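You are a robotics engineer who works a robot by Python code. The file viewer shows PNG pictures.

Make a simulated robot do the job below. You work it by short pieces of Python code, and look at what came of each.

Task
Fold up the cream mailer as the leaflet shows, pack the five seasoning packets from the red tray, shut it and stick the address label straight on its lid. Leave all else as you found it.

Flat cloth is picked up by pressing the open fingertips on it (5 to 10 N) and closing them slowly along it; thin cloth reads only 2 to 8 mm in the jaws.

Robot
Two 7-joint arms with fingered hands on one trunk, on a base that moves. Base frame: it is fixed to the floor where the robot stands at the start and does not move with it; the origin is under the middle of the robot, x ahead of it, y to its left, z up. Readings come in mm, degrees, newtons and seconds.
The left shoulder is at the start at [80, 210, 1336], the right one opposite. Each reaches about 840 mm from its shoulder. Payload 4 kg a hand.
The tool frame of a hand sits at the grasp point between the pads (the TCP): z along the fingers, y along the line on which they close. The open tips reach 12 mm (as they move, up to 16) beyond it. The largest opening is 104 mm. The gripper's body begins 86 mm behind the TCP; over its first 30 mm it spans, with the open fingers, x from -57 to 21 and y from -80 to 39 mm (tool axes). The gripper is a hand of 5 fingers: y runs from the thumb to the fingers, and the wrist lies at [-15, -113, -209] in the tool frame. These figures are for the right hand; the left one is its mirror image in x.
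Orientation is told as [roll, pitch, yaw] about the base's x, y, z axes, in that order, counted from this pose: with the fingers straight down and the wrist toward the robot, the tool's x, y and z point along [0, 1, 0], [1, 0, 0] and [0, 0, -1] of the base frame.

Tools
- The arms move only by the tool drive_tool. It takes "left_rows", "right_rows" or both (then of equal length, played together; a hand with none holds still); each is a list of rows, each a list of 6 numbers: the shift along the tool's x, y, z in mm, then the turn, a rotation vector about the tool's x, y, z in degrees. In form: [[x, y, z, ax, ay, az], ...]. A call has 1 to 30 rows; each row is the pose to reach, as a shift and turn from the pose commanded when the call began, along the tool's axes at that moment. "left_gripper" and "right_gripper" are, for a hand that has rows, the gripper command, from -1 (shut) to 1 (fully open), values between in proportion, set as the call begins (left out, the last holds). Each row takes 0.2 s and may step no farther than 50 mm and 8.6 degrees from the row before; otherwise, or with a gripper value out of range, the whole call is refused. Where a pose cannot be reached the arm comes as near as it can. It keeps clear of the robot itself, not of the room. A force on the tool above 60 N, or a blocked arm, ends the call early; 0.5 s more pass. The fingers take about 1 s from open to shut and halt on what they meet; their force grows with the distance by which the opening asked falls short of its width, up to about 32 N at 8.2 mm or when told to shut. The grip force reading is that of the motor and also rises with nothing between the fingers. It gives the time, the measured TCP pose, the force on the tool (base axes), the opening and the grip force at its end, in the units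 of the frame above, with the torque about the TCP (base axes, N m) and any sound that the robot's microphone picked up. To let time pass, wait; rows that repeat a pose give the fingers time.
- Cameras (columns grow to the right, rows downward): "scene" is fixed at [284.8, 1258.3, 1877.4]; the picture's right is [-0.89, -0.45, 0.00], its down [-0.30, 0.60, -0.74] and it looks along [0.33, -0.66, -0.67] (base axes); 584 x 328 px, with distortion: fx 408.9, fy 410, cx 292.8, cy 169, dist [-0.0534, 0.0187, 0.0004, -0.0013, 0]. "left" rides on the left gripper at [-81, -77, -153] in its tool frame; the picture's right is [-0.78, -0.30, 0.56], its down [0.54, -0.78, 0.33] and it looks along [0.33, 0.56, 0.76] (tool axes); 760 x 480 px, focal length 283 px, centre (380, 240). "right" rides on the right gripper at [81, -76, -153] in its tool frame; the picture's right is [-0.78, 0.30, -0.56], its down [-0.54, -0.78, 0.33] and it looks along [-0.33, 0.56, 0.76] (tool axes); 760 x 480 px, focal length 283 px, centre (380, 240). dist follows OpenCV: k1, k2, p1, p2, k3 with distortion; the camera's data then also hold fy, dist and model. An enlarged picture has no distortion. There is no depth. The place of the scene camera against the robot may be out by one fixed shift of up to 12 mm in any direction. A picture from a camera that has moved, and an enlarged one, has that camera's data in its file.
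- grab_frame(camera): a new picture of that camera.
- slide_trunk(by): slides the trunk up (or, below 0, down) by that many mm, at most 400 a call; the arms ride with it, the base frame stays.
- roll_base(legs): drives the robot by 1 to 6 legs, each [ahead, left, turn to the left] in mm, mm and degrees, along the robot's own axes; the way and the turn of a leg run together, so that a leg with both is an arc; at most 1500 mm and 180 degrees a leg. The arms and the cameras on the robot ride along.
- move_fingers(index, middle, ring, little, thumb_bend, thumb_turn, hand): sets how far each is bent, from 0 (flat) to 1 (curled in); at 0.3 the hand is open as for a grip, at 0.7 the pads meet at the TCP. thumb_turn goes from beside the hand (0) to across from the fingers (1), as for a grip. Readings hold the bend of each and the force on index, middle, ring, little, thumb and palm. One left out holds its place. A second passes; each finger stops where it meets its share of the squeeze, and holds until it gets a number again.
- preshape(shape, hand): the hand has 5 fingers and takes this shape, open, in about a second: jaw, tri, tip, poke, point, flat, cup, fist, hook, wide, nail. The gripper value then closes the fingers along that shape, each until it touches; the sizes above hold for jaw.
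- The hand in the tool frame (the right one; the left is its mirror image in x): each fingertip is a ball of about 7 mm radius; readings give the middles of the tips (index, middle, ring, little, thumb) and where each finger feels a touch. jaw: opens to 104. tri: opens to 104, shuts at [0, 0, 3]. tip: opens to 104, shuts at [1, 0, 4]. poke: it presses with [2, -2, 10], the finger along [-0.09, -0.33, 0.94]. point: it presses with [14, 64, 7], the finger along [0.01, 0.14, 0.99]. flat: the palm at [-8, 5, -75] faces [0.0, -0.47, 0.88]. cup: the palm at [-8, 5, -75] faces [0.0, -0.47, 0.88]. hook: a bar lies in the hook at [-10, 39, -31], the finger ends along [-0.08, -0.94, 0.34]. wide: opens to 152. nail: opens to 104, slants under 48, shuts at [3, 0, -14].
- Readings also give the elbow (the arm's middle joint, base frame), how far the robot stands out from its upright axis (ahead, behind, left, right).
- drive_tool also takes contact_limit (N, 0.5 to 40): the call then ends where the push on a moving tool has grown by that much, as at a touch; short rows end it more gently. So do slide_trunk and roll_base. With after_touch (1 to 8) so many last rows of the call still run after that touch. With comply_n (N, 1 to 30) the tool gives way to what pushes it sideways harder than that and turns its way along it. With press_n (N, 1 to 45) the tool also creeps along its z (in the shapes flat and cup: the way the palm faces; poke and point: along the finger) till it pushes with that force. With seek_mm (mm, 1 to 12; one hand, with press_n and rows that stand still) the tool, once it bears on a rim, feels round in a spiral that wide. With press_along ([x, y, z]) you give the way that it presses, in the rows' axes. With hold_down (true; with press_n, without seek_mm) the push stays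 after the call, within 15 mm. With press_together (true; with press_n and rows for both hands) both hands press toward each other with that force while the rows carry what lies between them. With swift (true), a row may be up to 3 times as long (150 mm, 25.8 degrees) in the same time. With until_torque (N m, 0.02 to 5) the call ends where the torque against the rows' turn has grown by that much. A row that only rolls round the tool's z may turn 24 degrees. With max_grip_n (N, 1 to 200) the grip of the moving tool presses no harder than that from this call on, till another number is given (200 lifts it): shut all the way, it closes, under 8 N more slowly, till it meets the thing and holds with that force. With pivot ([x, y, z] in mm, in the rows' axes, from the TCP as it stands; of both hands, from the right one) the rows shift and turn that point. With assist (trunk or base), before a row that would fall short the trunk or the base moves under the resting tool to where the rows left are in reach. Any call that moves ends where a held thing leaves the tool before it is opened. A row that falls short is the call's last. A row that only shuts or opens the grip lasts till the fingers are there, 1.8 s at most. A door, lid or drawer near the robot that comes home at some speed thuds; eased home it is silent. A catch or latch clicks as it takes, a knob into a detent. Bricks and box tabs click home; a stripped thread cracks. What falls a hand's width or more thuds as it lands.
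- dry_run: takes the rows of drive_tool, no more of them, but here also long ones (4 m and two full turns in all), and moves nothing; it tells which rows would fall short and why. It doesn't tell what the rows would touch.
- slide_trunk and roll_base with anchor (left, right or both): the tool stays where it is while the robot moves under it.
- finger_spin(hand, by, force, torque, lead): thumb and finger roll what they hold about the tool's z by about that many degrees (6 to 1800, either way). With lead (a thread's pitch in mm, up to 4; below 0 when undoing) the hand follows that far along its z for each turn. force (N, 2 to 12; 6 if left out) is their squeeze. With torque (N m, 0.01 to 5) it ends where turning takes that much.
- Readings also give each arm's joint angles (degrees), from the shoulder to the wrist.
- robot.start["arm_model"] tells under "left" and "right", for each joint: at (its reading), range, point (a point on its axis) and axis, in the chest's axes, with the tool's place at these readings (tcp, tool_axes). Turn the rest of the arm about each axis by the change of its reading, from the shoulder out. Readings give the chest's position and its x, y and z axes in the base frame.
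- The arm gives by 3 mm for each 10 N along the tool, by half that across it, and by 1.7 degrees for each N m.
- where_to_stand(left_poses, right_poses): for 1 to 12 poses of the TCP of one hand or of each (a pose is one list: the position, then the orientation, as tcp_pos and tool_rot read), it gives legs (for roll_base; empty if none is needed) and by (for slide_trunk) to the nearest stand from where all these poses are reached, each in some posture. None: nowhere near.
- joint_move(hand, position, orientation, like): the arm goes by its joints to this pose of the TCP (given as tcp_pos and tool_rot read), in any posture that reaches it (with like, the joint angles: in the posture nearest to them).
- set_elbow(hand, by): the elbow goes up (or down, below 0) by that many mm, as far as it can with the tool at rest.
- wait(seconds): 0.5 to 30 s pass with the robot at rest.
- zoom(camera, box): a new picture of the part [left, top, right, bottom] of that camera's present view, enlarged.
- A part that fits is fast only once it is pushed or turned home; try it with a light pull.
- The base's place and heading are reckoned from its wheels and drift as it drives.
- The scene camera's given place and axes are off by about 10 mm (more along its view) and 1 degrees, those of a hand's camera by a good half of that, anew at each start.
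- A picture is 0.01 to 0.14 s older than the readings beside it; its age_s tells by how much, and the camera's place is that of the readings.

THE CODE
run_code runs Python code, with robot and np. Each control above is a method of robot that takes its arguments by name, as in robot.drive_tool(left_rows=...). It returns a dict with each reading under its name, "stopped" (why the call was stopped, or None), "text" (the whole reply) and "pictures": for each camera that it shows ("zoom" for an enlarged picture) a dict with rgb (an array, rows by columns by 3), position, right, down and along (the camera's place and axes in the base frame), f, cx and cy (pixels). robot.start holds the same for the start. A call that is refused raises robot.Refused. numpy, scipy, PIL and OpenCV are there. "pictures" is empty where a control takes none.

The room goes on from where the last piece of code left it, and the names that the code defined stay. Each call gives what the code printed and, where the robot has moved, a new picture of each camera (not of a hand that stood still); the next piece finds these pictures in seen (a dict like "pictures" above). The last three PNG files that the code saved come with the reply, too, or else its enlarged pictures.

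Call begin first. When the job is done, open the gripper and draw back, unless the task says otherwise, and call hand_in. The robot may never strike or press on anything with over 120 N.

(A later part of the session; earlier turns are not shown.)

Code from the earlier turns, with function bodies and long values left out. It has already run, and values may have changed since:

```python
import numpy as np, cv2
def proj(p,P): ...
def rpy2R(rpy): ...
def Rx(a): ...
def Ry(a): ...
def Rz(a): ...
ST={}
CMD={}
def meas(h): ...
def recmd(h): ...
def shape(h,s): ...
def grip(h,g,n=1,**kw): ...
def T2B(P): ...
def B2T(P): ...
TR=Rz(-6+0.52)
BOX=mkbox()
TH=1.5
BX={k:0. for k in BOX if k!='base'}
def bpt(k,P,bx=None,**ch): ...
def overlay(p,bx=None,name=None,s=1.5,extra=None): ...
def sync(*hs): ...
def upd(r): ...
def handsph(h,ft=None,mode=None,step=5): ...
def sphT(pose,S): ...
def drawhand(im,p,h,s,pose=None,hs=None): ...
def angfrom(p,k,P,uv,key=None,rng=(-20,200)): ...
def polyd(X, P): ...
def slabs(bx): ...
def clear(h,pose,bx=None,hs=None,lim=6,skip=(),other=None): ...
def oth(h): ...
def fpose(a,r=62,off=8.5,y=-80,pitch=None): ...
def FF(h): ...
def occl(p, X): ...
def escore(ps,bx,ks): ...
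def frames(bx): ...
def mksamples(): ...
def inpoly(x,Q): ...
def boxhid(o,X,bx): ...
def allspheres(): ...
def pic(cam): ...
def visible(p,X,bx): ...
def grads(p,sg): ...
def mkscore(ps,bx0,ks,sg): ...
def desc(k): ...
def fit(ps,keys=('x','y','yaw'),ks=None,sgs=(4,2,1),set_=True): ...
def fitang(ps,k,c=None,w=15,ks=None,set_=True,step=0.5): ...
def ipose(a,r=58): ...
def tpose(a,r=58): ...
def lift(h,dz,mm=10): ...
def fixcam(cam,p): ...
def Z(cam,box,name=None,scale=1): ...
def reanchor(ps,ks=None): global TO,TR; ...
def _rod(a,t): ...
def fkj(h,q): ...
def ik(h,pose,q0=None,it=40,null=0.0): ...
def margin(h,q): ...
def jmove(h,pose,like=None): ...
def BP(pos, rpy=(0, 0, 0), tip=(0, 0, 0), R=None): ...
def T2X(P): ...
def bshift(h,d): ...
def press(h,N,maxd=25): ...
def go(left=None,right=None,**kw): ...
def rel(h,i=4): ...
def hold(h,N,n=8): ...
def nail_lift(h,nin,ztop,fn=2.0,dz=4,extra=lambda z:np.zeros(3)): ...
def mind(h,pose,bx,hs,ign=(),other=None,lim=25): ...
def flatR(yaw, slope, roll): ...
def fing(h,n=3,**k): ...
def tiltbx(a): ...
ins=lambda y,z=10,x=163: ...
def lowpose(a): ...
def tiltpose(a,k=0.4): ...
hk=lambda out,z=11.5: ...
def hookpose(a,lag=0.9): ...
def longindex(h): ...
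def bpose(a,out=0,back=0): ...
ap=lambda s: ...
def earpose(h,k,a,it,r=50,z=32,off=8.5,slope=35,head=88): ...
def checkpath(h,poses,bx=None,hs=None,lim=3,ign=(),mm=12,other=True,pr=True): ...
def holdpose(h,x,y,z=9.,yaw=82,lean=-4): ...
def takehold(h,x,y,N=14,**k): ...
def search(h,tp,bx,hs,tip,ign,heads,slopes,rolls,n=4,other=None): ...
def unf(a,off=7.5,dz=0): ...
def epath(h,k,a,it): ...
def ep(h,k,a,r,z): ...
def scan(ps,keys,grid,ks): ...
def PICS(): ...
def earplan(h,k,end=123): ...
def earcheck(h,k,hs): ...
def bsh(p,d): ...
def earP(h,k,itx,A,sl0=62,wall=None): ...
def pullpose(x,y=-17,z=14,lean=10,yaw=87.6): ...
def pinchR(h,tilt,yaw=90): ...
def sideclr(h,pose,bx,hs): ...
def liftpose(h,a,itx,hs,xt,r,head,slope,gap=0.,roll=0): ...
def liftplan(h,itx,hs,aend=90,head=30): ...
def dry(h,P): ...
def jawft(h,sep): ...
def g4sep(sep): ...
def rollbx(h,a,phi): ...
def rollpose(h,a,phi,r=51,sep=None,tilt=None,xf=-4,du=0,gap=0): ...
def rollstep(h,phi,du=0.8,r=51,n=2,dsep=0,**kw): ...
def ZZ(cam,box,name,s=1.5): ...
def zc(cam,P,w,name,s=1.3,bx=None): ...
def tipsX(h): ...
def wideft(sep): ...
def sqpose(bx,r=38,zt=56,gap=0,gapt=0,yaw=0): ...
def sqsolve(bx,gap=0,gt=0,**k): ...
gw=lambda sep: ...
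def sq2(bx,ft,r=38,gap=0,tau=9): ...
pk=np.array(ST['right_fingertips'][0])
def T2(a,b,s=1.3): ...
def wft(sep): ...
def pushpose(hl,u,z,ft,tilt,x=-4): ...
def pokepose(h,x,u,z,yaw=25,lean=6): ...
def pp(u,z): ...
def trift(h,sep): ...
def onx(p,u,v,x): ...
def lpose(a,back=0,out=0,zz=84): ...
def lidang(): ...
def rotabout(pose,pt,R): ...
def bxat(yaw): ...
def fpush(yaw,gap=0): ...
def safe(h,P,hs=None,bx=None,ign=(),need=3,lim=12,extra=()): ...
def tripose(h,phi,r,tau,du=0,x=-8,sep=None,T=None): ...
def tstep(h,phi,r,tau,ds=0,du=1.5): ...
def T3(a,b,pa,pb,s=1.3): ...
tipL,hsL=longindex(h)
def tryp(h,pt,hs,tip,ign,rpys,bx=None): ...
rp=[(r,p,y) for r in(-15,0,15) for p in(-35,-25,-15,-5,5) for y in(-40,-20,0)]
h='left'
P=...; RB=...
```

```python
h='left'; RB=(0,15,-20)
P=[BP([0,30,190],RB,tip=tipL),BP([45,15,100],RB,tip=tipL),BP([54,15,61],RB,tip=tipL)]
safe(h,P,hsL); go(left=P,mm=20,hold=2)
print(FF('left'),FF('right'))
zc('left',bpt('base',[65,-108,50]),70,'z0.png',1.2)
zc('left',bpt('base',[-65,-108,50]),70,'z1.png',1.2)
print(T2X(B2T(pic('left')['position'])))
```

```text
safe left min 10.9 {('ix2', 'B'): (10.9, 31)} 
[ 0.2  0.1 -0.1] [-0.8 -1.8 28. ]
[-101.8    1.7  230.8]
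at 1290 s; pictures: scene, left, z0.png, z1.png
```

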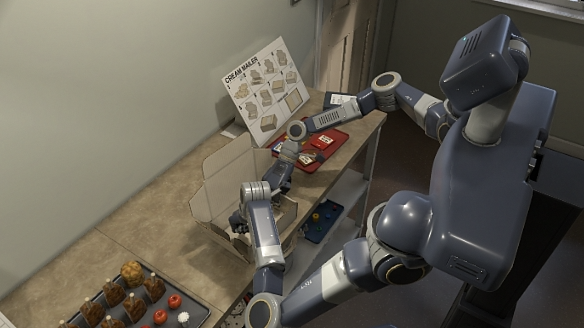

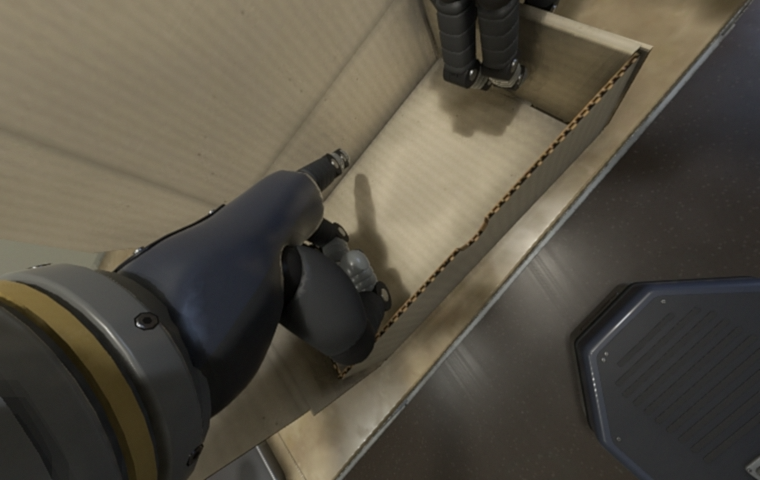

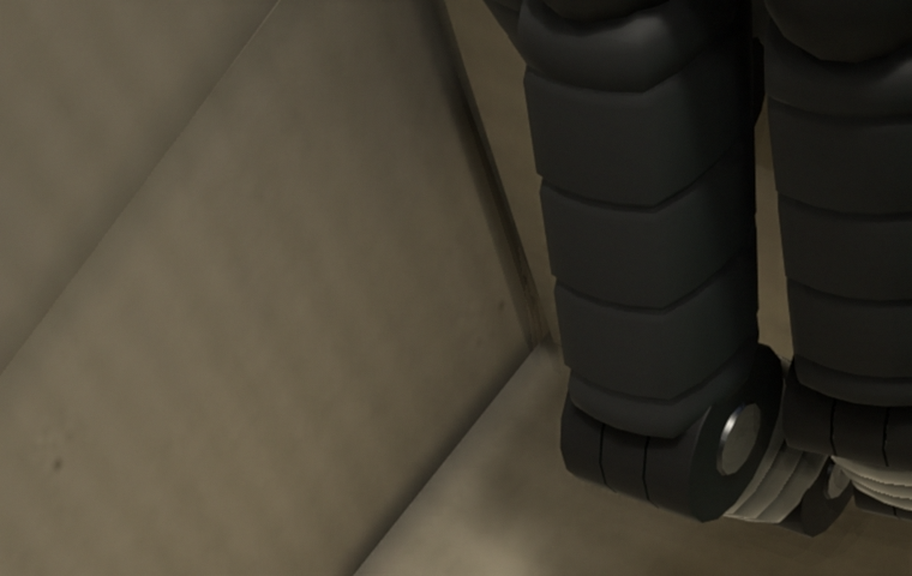

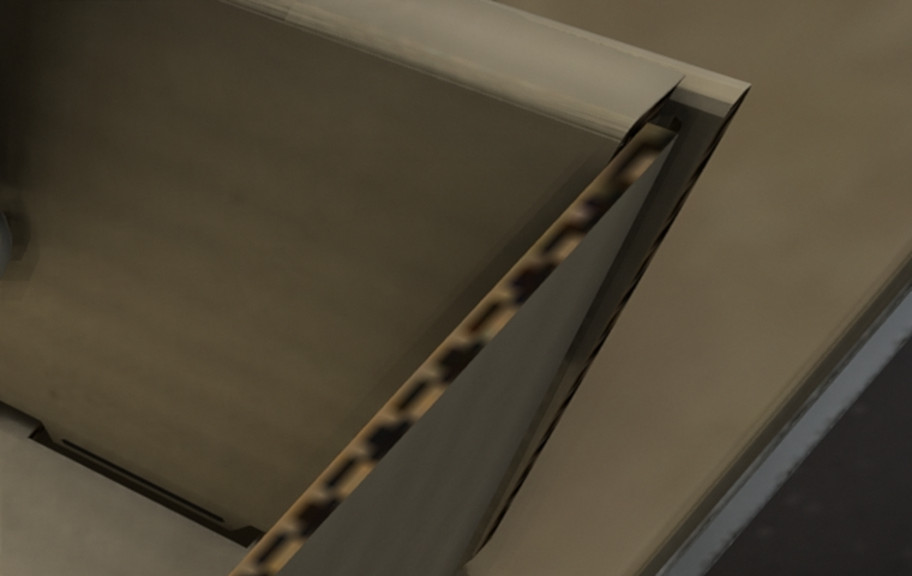

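```python
ZZ('left',[515,85,585,135],'z0.png',1.3)
ZZ('left',[610,25,670,75],'z1.png',1.3)
ZZ('left',[400,0,480,80],'z2.png',1.0)
```

```text
at 1290 s; pictures: z0.png, z1.png, z2.png
```

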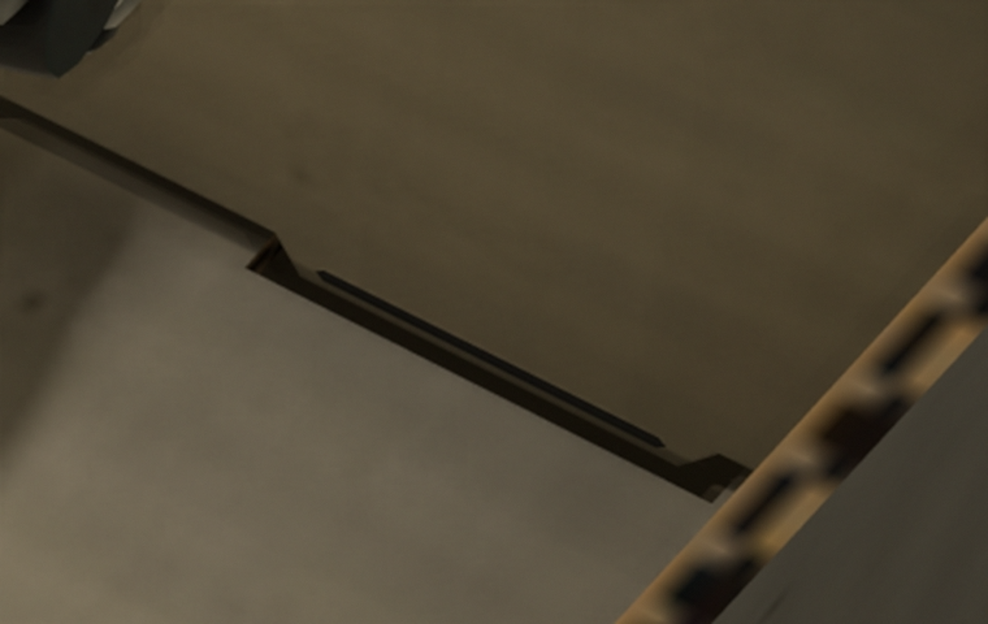

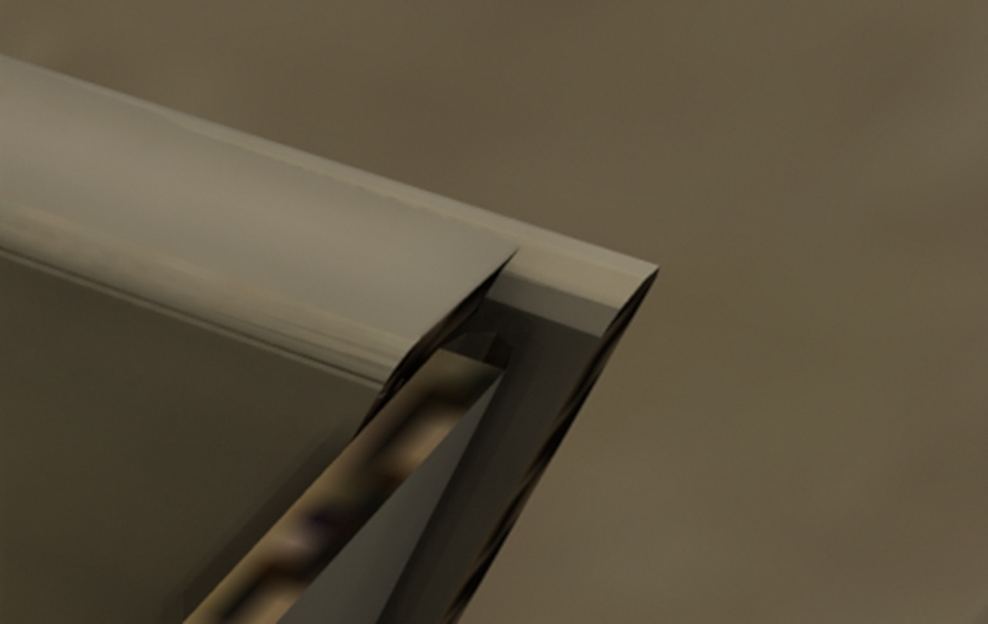

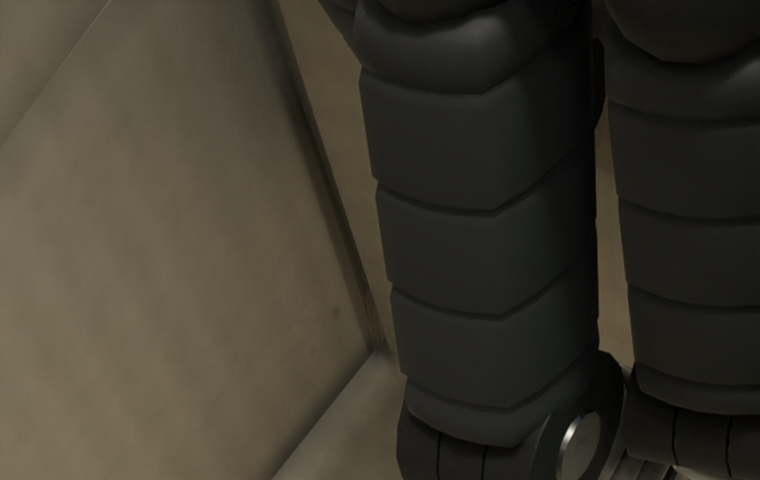

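```python
r=robot.wait(seconds=1); upd(r); print(r['text'])
p,R=meas('right')
t=ST.get('right_touch'); print(t)
try:
    for k,v in (t.items() if isinstance(t,dict) else enumerate(t)):
        if v is not None and len(v)==3: print(k,T2X(B2T(p+R@np.array(v,float))).round(1))
except Exception as e: print(e)
```

```text
time_s: 1291.2
left_tcp_pos: [726.0, 648.3, 920.7]
left_tool_rot: [-0.6, 15.2, -26.4]
left_wrist_force: [-0.2, 0.7, 0.3]
left_mean force: [-0.22, 0.13, 0.06]
left_torque: [0.01, 0.01, 0.02]
left_width: 87.2
left_gripper_force: 0.1
left_shape: fingers
left_bend: [0.0, 0.93, 0.95, 0.96, 1.0, 1.0]
left_finger forces: [0.0, 0.0, 0.0, 0.1, 0.0, 0.1]
left_fingertips: [[-12.0, 98.2, -25.8], [9.1, -4.0, -47.1], [25.3, -6.6, -54.8], [36.7, -8.2, -62.0], [-6.2, -2.9, -41.1]]
left_joint angles: [34.9, 50.0, -75.7, 87.4, 40.7, -79.0, 23.6]
left_elbow: [504.6, 922.8, 1090.7]
right_tcp_pos: [741.9, 473.4, 898.5]
right_tool_rot: [-1.8, -3.9, 83.8]
right_wrist_force: [-0.9, -1.3, 27.5]
right_mean force: [-0.54, -1.77, 27.81]
right_torque: [-0.27, -0.63, 0.08]
right_width: 8.7
right_gripper_force: 12.5
right_shape: tri
right_bend: [0.7, 0.7, 1.0, 1.0, 0.67, 1.0]
right_finger forces: [4.1, 3.1, 26.4, 0.0, 12.5, 0.0]
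right_fingertips: [[9.5, 8.9, 3.6], [-8.1, 8.4, 1.0], [-25.2, -4.4, -67.7], [-37.1, -4.3, -69.5], [0.8, -11.5, 3.8]]
right_touch: [[8.9, 4.0, 2.7], [-8.2, 3.4, 1.9], [-26.9, -0.1, -39.1], -, [1.5, -5.9, 2.9]]
right_joint angles: [28.1, 77.3, -112.2, 60.3, 135.1, -46.8, -82.3]
right_elbow: [509.2, 197.1, 1225.7]
trunk travel left (down, up): [-662.0, 178.0]
robot x, y, heading: [216.4, 595.7, -5.8]
stands out: [604.0, 270.0, 432.0, 436.0]
chest position: [217.4, 592.7, 1287.1]
chest axes: [[0.9949, -0.1013, 0.0001], [0.1013, 0.9949, -0.0001], [-0.0001, 0.0001, 1.0]]
[[8.9, 4.0, 2.7], [-8.2, 3.4, 1.9], [-26.9, -0.1, -39.1], None, [1.5, -5.9, 2.9]]
0 [ -11.3 -109.4   34.1]
1 [   5.8 -110.    35.4]
2 [  23.2 -116.3   76.6]
4 [  -3.9 -119.2   33.5]
at 1291 s; pictures: scene
```

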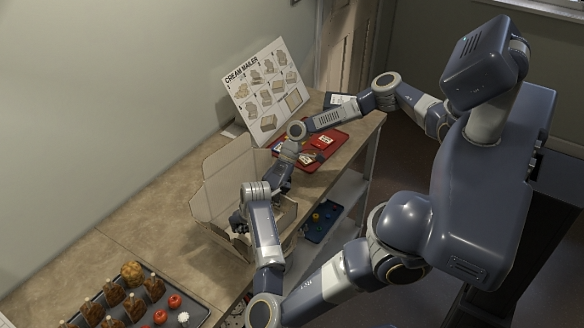

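```python
h='left'
P=[BP([40,20,100],RB,tip=tipL),BP([-20,20,190],RB,tip=tipL),BP([-10,30,200],(0,-10,-10),tip=tipL)]
safe(h,P,hsL); go(left=P,mm=20,hold=1)
shape(h,'jaw'); grip(h,1,2); shape(h,'poke'); upd(robot.wait(seconds=1))
pkL=np.array(ST['left_fingertips'][0]); hsP=handsph(h); print(pkL, ST['left_fingertips'], ST['left_bend'], pk)
ax=np.array([0.09,-0.33,0.94]); ax/=np.linalg.norm(ax)
from scipy.spatial.transform import Rotation as Rot
def vertR(ax,yaw,lean=0,leanx=0):
    R=rpy2R([0,0,0]); v=R@ax; d=np.array([0,0,-1.]); c=np.cross(v,d); Rr=Rot.from_rotvec(c/np.linalg.norm(c)*np.arccos(v@d)).as_matrix()
    return Ry(leanx)@Rx(lean)@Rz(yaw)@Rr@R
ot=oth(h)
for yaw in(-60,-45,-30,-15,0,15):
  for x in(-60,-50):
    p=BP([x,-110,83],R=vertR(ax,yaw),tip=pkL); c=clear(h,p,BX,hsP,lim=25,other=ot); c={k:v for k,v in c.items() if k[0]!='ix2'}
    q,e=ik(h,p,it=25); print(yaw,x,dict(sorted(c.items(),key=lambda kv:kv[1])[:3]),round(e,1),round(margin(h,q)))
```

```text
safe left min 12 {} 
[-2.6 -1.8  1.9] [[-2.6, -1.8, 1.9], [8.9, -3.9, -47.3], [25.1, -7.1, -55.2], [36.8, -9.3, -60.7], [-5.4, -4.3, -41.2]] [0.71, 0.93, 0.95, 0.96, 1.0, 1.0] [2.7 4.2 4.2]
-60 -60 {('rg0', 'other'): -18.2, ('rg1', 'other'): -18.2, ('lt0', 'other'): -14.0} 0.0 48
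-60 -50 {('rg0', 'other'): -26.6, ('rg1', 'other'): -26.6, ('md0', 'other'): -15.2} 0.0 48
-45 -60 {('rg0', 'other'): -16.4, ('rg1', 'other'): -16.4, ('md1', 'other'): -7.7} 0.0 52
-45 -50 {('rg0', 'other'): -24.8, ('rg1', 'other'): -24.8, ('md0', 'other'): -17.3} 0.0 54
-30 -60 {('rg0', 'other'): -10.1, ('rg1', 'other'): -10.1, ('md1', 'other'): -8.8} 0.0 48
-30 -50 {('md1', 'other'): -18.3, ('md0', 'other'): -18.3, ('rg0', 'other'): -17.8} 0.0 50
-15 -60 {('md1', 'other'): -7.8, ('md0', 'other'): -7.8, ('rg0', 'other'): -1.3} 0.0 48
-15 -50 {('md1', 'other'): -17.5, ('md0', 'other'): -17.5, ('rg0', 'other'): -8.8} 0.0 50
0 -60 {('md1', 'other'): -4.7, ('md0', 'other'): -4.7, ('rg0', 'other'): 7.9} 0.0 36
0 -50 {('md1', 'other'): -14.6, ('md0', 'other'): -14.6, ('rg0', 'other'): 0.0} 0.0 37
15 -60 {('md1', 'other'): 0.8, ('md0', 'other'): 0.8, ('rg0', 'other'): 16.8} 0.0 22
15 -50 {('md1', 'other'): -8.7, ('md0', 'other'): -8.7, ('ix1', 'other'): 7.1} 0.3 23
at 1299 s; pictures: scene, left
```

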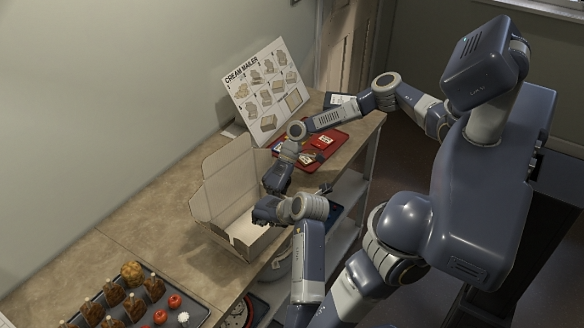

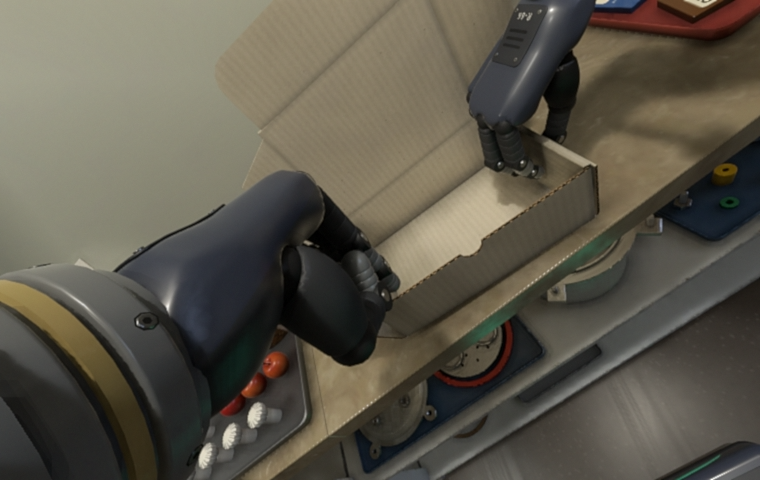

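```python
h='left'; axL=ax.copy(); RP=vertR(axL,12,leanx=-4)
def pp(x,y,z): return BP([x,y,z],R=RP,tip=pkL)
P=[pp(-95,-40,150),pp(-85,-107,125),pp(-62,-107,100),pp(-62,-107,90)]
safe(h,P,hsP,need=2,extra=[pp(-62,-107,78)]); go(left=P,mm=15,hold=2)
def touch(h):
    p,R=meas(h); return [None if v is None else T2X(B2T(p+R@np.array(v,float))).round(1).tolist() for v in (ST.get(h+'_touch') or [])]
ST.pop('left_touch',None)
r=go(left=pp(-62,-107,77),mm=1.0,contact_limit=2.5)
print(r['stopped'],FF('left'),FF('right'),tipsX('left')[0].round(1),touch('left'),ST['left_finger forces'])
zc('right',bpt('base',[-62,-112,72]),60,'z0.png',1.2); zc('left',bpt('base',[-62,-112,72]),60,'z1.png',1.2)
```

```text
safe left min 6.3 {('md1', 'other'): (6.3, 22), ('md0', 'other'): (6.3, 22), ('ix2', 'TR'): (9.4, 22), ('ix2', 'IR'): (9.4, 22)} 
  >> stopped in row 13 (left hand): the force on the tool changed by as much as was asked; the commanded pose now lies on the row's line, as far along as the tool got
stopped in row 13 (left hand): the force on the tool changed by as much as was asked; the commanded pose now lies on the row's line, as far along as the tool got [0.8 0.2 0.9] [ 0.4 -0.7  2.9] [ -57.9 -107.8   76.4] [[-56.9, -112.1, 72.8], None, None, None, None] [0.9, 0.0, 0.1, 0.1, 0.1, 0.0]
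at 1306 s; pictures: scene, left, z0.png, z1.png
```

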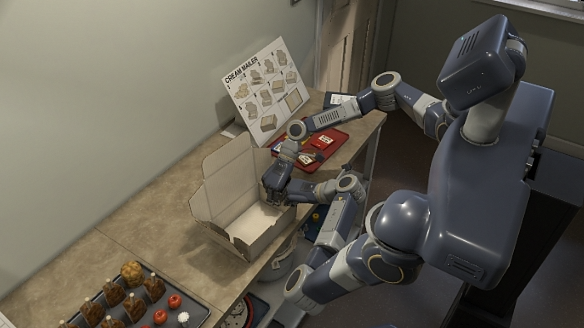

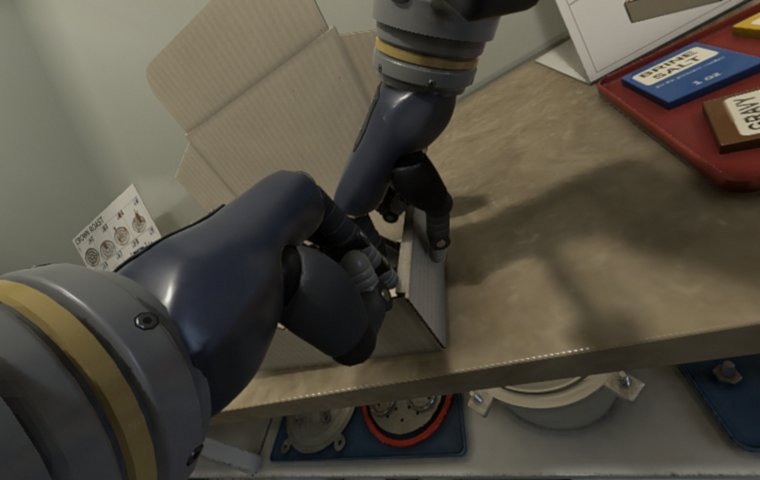

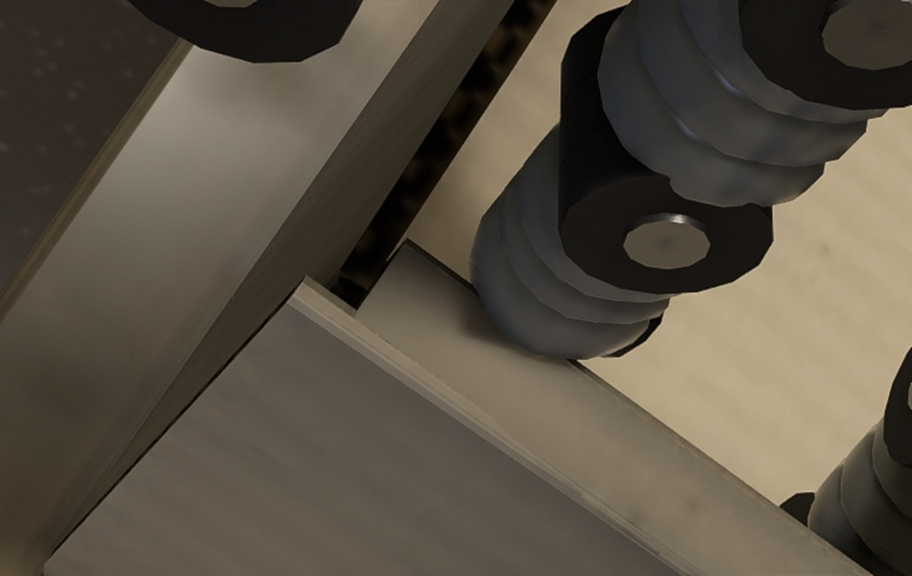

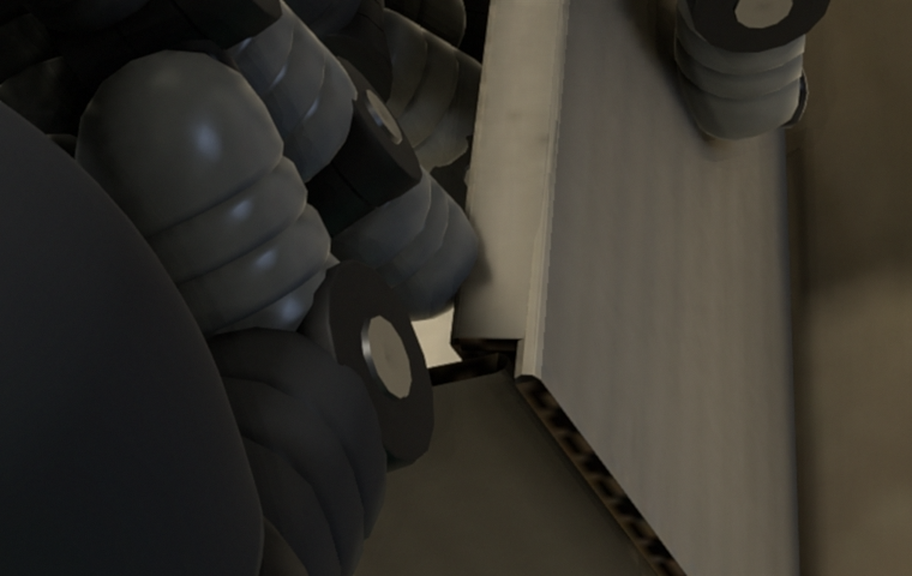

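```python
recmd('right')
bx=dict(BX,SR=90,TR=76,IR=104)
zc('left',bpt('base',[-40,-112,45]),110,'z0.png',1.3,bx); zc('right',bpt('base',[-40,-60,45]),170,'z1.png',1.3,bx)
```

```text
at 1306 s; pictures: z0.png, z1.png
```

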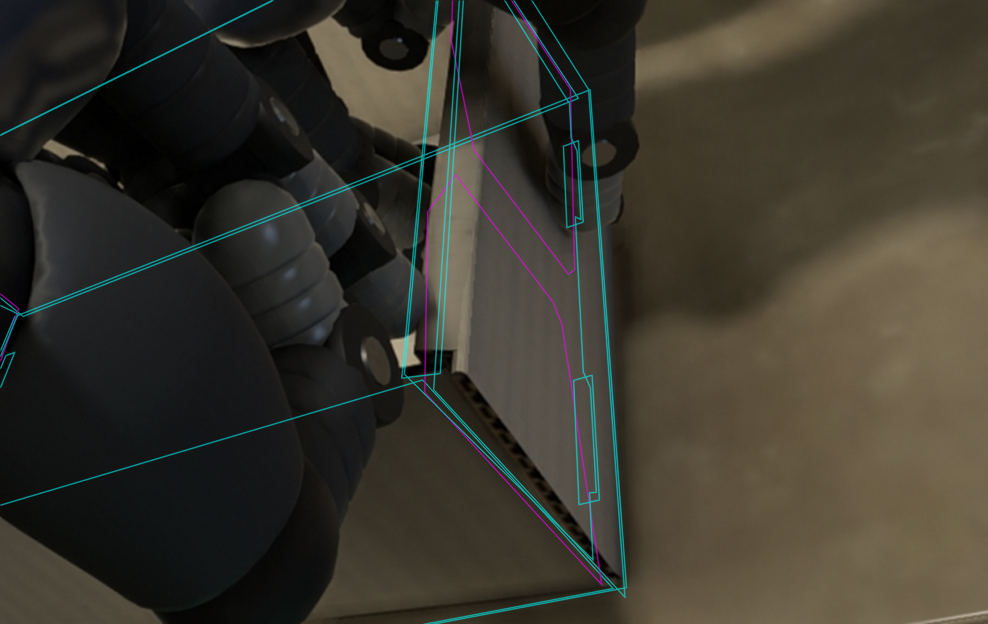

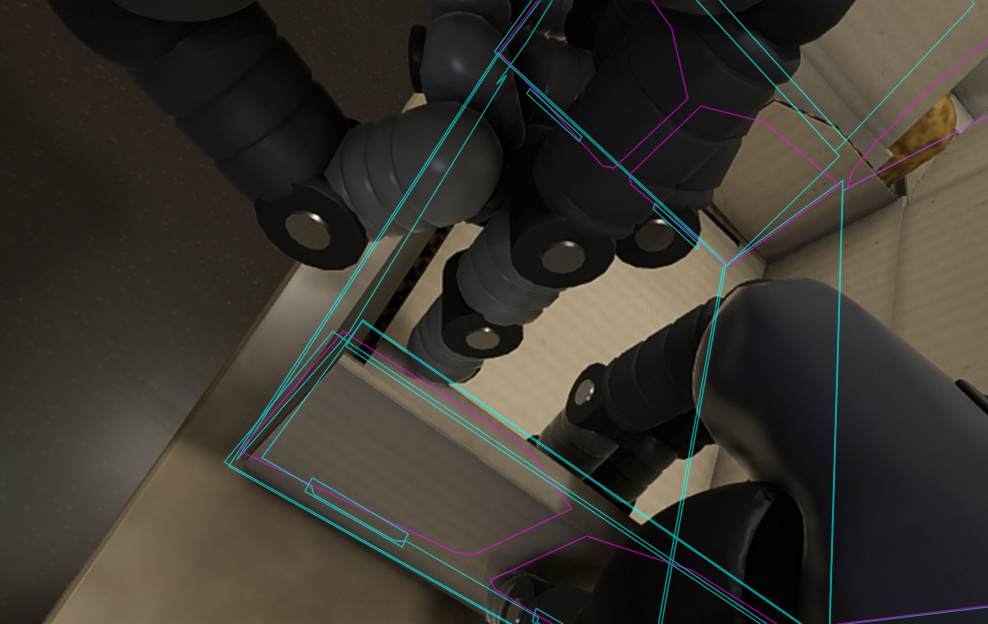

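```python
go(left=pp(-62,-107,95),mm=6,hold=1)
def frames(bx):
    R0=Rz(bx['yaw'])@Ry(bx['tilt']); t0=np.array([bx['x'],bx['y'],TH+bx['z']]); ro=bx.get('roll',0)
    if ro:
        c=np.array([0,-116.*np.sign(ro),-TH]); Rr=Rx(ro); t0=t0+R0@(c-Rr@c); R0=R0@Rr
    Fm={'base':(R0,t0)}
    for k,(par,c,a,_) in BOX.items():
        if par is None: continue
        R,t=Fm[par]; c=np.array([*c,-TH/2]); Ri=Rot.from_rotvec(np.array([*a,0.])*np.radians(bx[k])).as_matrix()
        Fm[k]=(R@Ri,R@(c-Ri@c)+t)
    return Fm
BX['roll']=0.0
ps=PICS(); keep=dict(BX); BX.update(TR=76,IR=104,roll=2.)
bx=fit(ps,('x','y','yaw','roll'),set_=False); BX.update(roll=0.)
overlay(ps[0],bx,'z0.png',1.4); overlay(ps[1],bx,'z1.png',1.4); overlay(ps[2],bx,'z2.png',1.4)
```

```text
fit {'x': -45.4, 'y': 15.4, 'yaw': -3.5, 'roll': 3.2} score 0.44 n 855
at 1308 s; pictures: scene, left, z0.png, z1.png, z2.png
```

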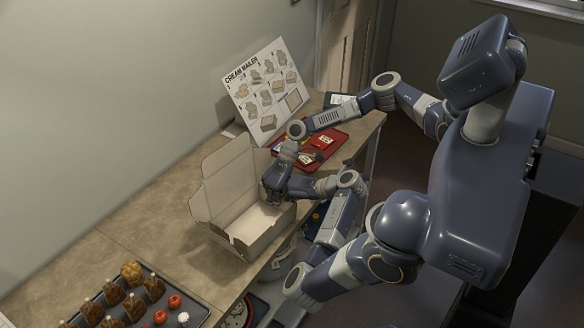

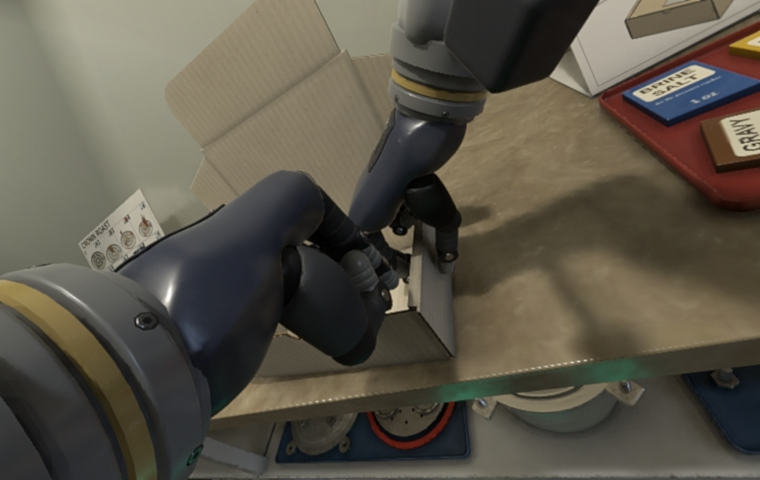

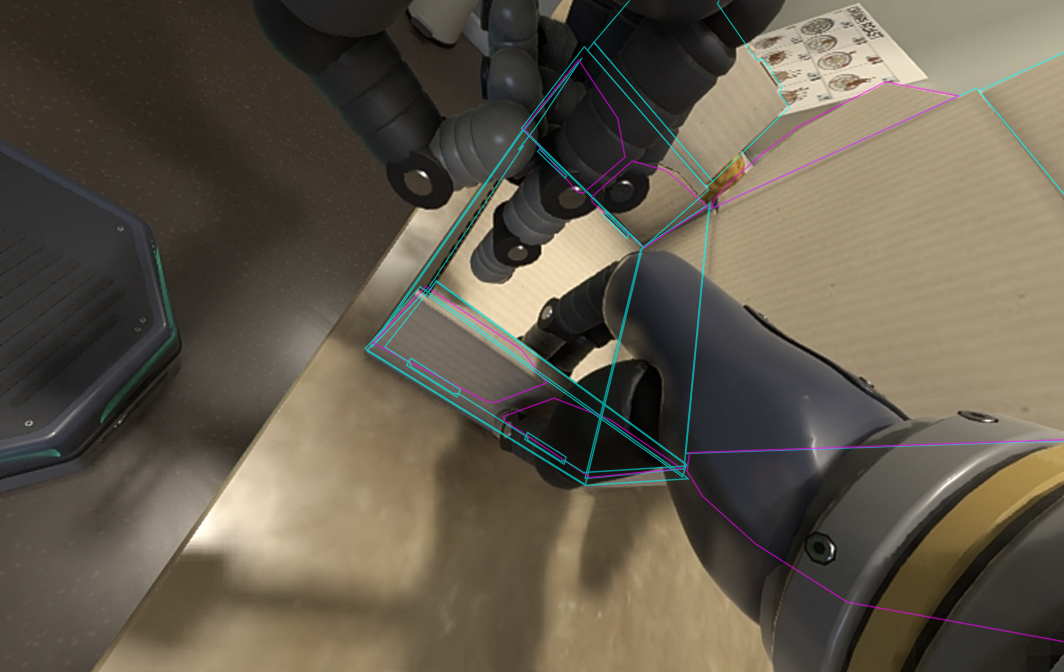

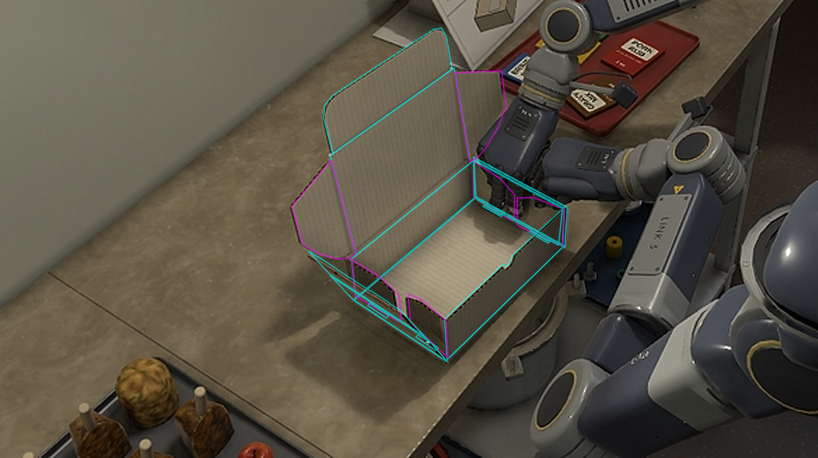

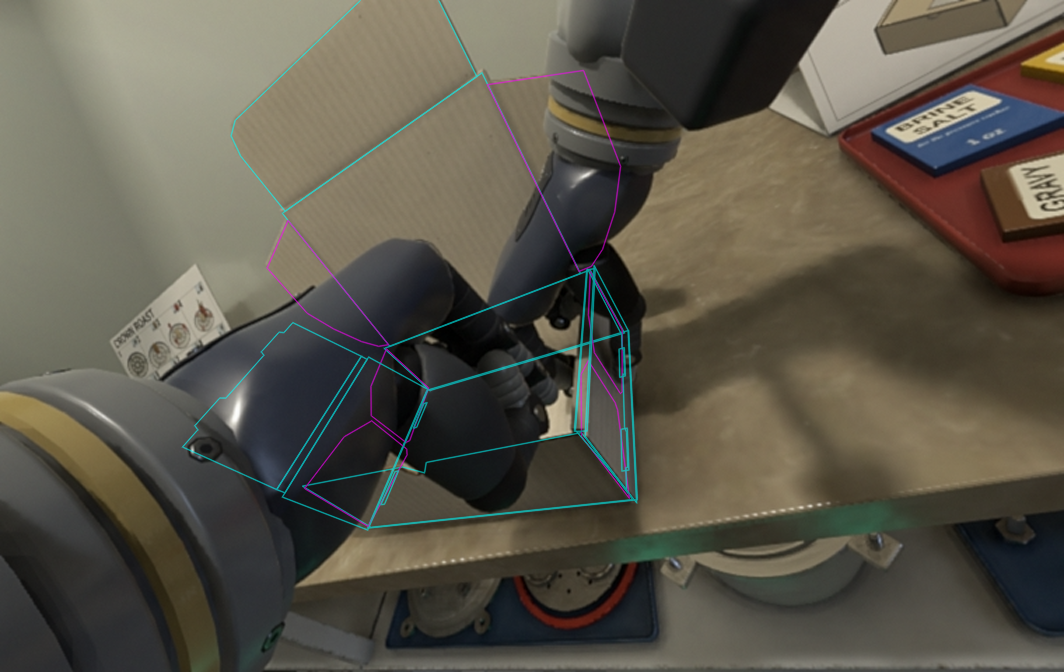

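```python
BX.update({k:bx[k] for k in('x','y','yaw')},roll=0.)
def brot(pose,c,R):
    Rb=TR@Rz(BX['yaw']); cb=T2B(Rz(BX['yaw'])@np.array(c,float)+[BX['x'],BX['y'],0]); Rw=Rb@R@Rb.T
    return (cb+Rw@(pose[0]-cb),Rw@pose[1])
sync('right'); f1=FF('right')
p=brot(CMD['right'],[0,-116,0],Rx(-3.6))
print(clear('right',p,BX,handsph('right'),lim=10,other=oth('right')))
r=go(right=p,mm=2,deg=0.6,hold=3); print(FF('right'),ST['right_finger forces'],tipsX('right').round(1),touch('right'))
ps=PICS(); BX['roll']=0.5; bx=fit(ps,('x','y','yaw','roll'),set_=False); BX['roll']=0.
```

```text
  sync right [3.1 0.4]
{('md2', 'eFR'): 2.1, ('th2', 'eFR'): 7.4, ('ix2', 'eFR'): -2.6, ('ix1', 'eFR'): 6.5, ('md2', 'eBR'): 0.1, ('th2', 'eBR'): 6.1, ('rg1', 'eBR'): 8.3, ('ix2', 'eBR'): 9.7, ('md2', 'SR'): 6.2, ('th2', 'SR'): -2.3, ('rg2', 'SR'): 5.1, ('rg1', 'SR'): 3.3, ('ix2', 'SR'): 6.4, ('lt2', 'TR'): 9.3, ('rg0', 'TR'): 6.8, ('lt1', 'TR'): 8.8, ('rg2', 'TR'): 5.0, ('rg1', 'TR'): -0.6, ('lt2', 'IR'): 9.3, ('rg0', 'IR'): 6.8, ('md2', 'IR'): -0.0, ('lt1', 'IR'): 8.8, ('ix1', 'IR'): 9.2, ('th2', 'IR'): 3.9, ('rg2', 'IR'): 5.7, ('rg1', 'IR'): -0.6, ('ix2', 'IR'): 0.2, ('palm', 'other'): 6.6}
[0.1 0.2 3.8] [4.2, 3.7, 9.4, 0.1, 9.8, 0.0] [[ -12.7 -100.4   33.8]
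 [   5.1 -100.6   35.9]
 [  19.1 -114.8  104.5]
 [  31.6 -114.2  107.6]
 [  -2.8 -120.    34.9]] [[-12.8, -106.4, 34.1], [5.5, -106.7, 35.1], [23.4, -110.8, 77.1], None, [-3.1, -115.6, 34.5]]
fit {'x': -44.4, 'y': 17.0, 'yaw': -3.7, 'roll': -0.0} score 0.45 n 829
at 1310 s; pictures: scene, right, 1375_zoom.png
```

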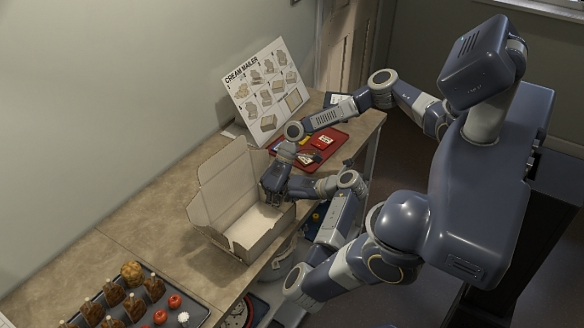

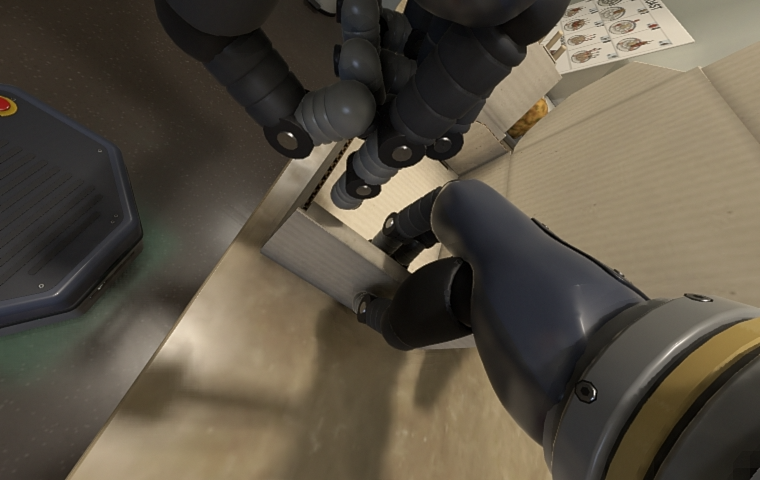

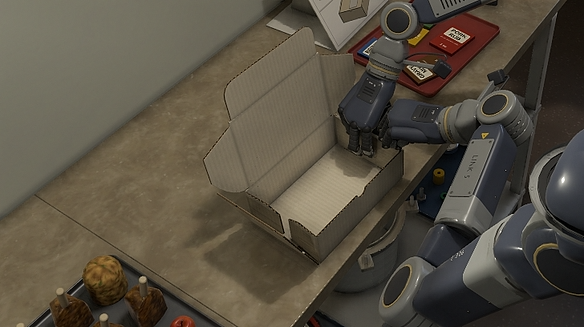

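```python
BX.update({k:bx[k] for k in('x','y','yaw')})
h='left'; RP=vertR(axL,14,leanx=-4)
P=[pp(-65,-108.5,92),pp(-65,-108.5,85)]
safe(h,P,hsP,need=0,ign=[('ix2','*')]); go(left=P,mm=6,hold=2)
print(tipsX('left')[0].round(1))
dn=lambda h:(CMD[h][1].T@np.array([0,0,-1.])).tolist()
def snd(r): return [l for l in r['text'].split('\n') if 'sound' in l.lower() or 'click' in l.lower()]
for N in(3,8):
    r=go(left=[CMD[h]]*7,press_n=N,press_along=dn(h)); print(N,r['stopped'],FF('left'),FF('right'),tipsX('left')[0].round(1),touch('left')[:1],ST['left_fingertips'][0],ST['right_finger forces'],snd(r))
zc('left',bpt('base',[-62,-112,72]),50,'z1.png',1.2)
```

```text
safe left min 5.1 {('md1', 'other'): (5.1, 1), ('md0', 'other'): (5.1, 1)} 
[ -61.  -107.2   84.5]
3 None [-0.1  0.2  1.3] [0.3 0.3 4. ] [ -62.5 -107.    80. ] [[-62.0, -109.0, 75.7]] [-1.9, 0.8, 3.2] [3.5, 3.1, 8.4, 0.0, 7.9, 0.0] []
8 None [-0.   1.4  6.2] [ 0.4 -0.3  3.6] [ -61.3 -108.2   76.6] [[-60.9, -112.1, 73.2]] [-2.7, -0.8, 2.1] [3.5, 2.7, 4.3, 0.1, 8.1, 0.1] []
at 1315 s; pictures: scene, left, z1.png
```

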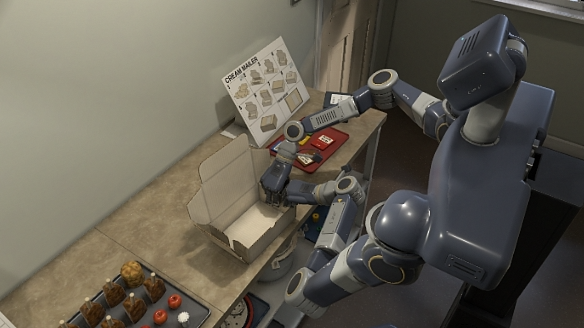

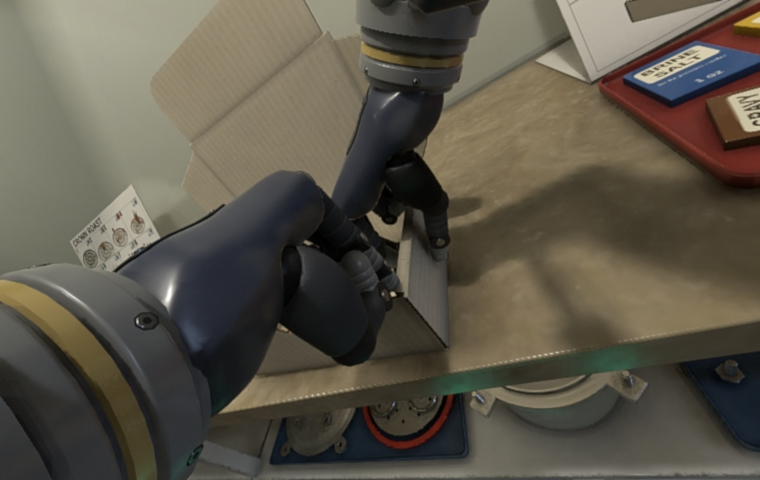

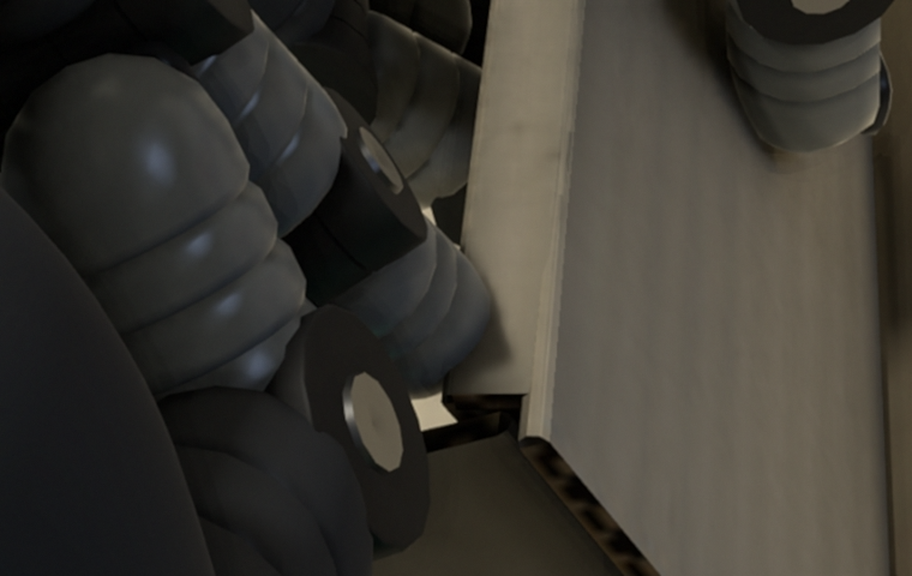

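```python
ps=PICS(); BX['roll']=0.5; bx=fit(ps,('x','y','yaw','roll'),set_=False); BX['roll']=0.
print(touch('right'),touch('left'),FF('left'),FF('right'))
uv=np.array(proj(ps[1],T2B(bpt('base',[10,-108,25])))).ravel(); print(uv)
u=140+uv[0]/ps[1]['rgb'].shape[1]*0; 
ZZ('scene',[262,178,312,214],'z0.png',1.8)
zc('right',bpt('base',[-62,-112,72]),50,'z1.png',1.2)
```

```text
fit {'x': -44.3, 'y': 16.4, 'yaw': -3.8, 'roll': 1.2} score 0.44 n 793
[[-13.3, -109.1, 33.8], [4.9, -109.0, 35.3], [22.5, -114.8, 81.6], None, [-3.6, -117.1, 33.3]] [[-60.9, -112.1, 73.2], None, None, None, None] [-0.   1.4  6.2] [ 0.4 -0.3  3.6]
[362.3 148.3]
at 1315 s; pictures: z0.png, z1.png
```

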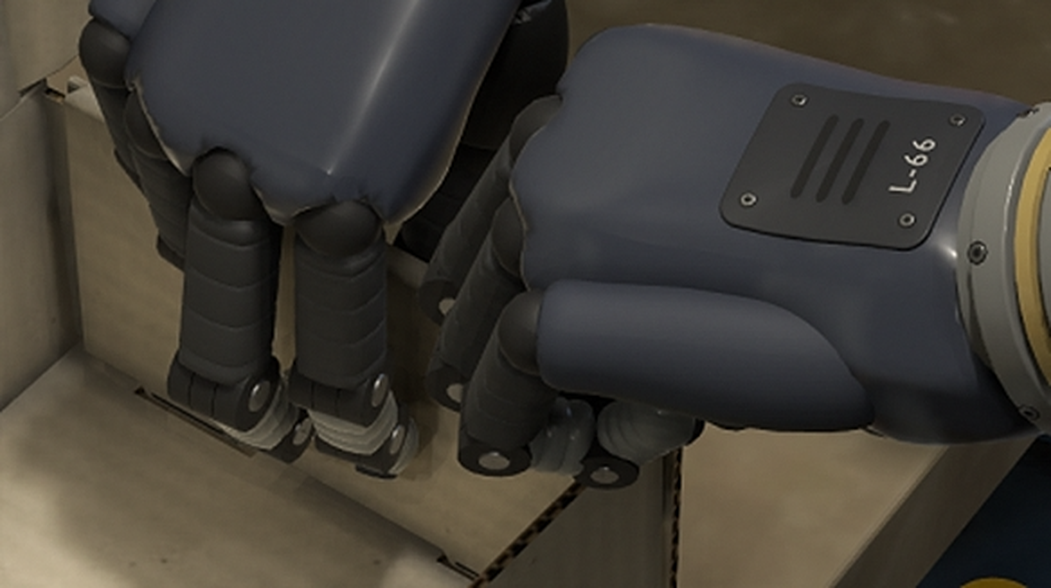

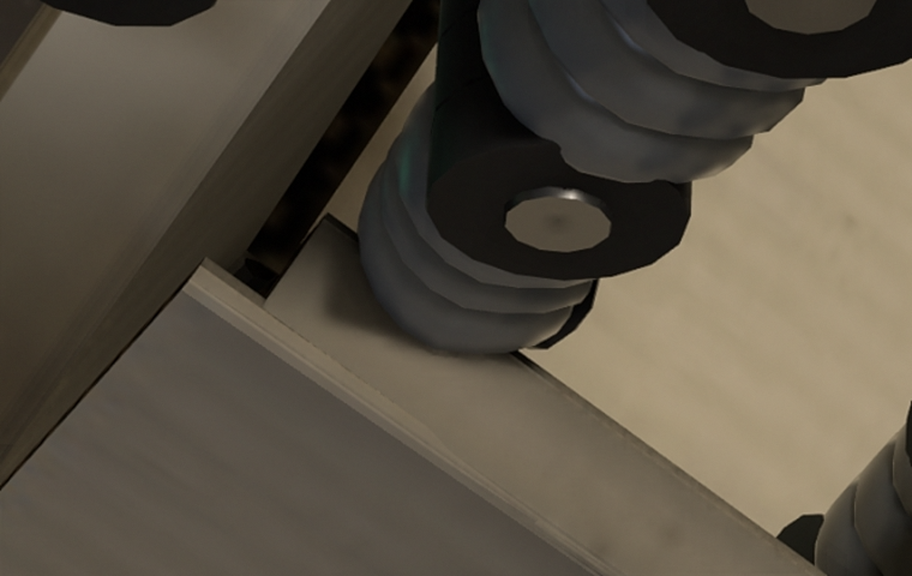

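```python
h='left'
go(left=pp(-65,-108.5,87),mm=4,hold=1)
go(left=[pp(-65,-112,87),pp(-65,-112,83)],mm=4,hold=2); print(tipsX('left')[0].round(1),touch('right'))
for N in(3,8,14,20):
    r=go(left=[CMD[h]]*9,press_n=N,press_along=dn(h)); print(N,r['stopped'],FF('left'),FF('right'),tipsX('left')[0].round(1),touch('left')[:1],ST['left_fingertips'][0],ST['right_finger forces'],snd(r))
    if r['stopped'] or snd(r): break
zc('left',bpt('base',[-62,-112,72]),50,'z1.png',1.2); ZZ('scene',[262,178,312,214],'z0.png',1.8)
```

```text
[ -62.1 -111.8   82.1] [[-12.3, -108.7, 32.8], [4.8, -108.8, 34.1], [22.4, -113.3, 77.1], None, [-4.6, -117.9, 31.9]]
3 None [-0.1  0.1  2.4] [0.5 0.5 4.1] [ -64.4 -111.7   79.8] [[-62.1, -111.2, 75.2]] [-2.2, -1.0, 3.2] [3.5, 3.2, 7.4, 0.1, 9.4, 0.0] []
8 None [-1.6  0.1  7.2] [1.  0.3 3.6] [ -63.3 -111.3   80.1] [[-58.3, -111.1, 74.7]] [-1.8, 0.0, 3.3] [3.5, 3.2, 6.0, 0.0, 8.8, 0.0] []
14 None [-2.2  0.7 13.4] [ 1.6 -0.1  3. ] [ -63.7 -112.2   80.2] [[-58.7, -110.2, 75.1]] [-2.5, 0.2, 3.2] [3.5, 3.1, 5.9, 0.0, 8.6, 0.0] []
20 None [-2.2  1.1 18.9] [ 2.2 -0.2  2.9] [ -62.1 -111.9   78.2] [[-58.0, -111.5, 73.6]] [-2.2, -0.1, 3.2] [4.1, 3.4, 5.8, 0.0, 9.7, 0.0] []
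at 1326 s; pictures: scene, left, z1.png, z0.png
```

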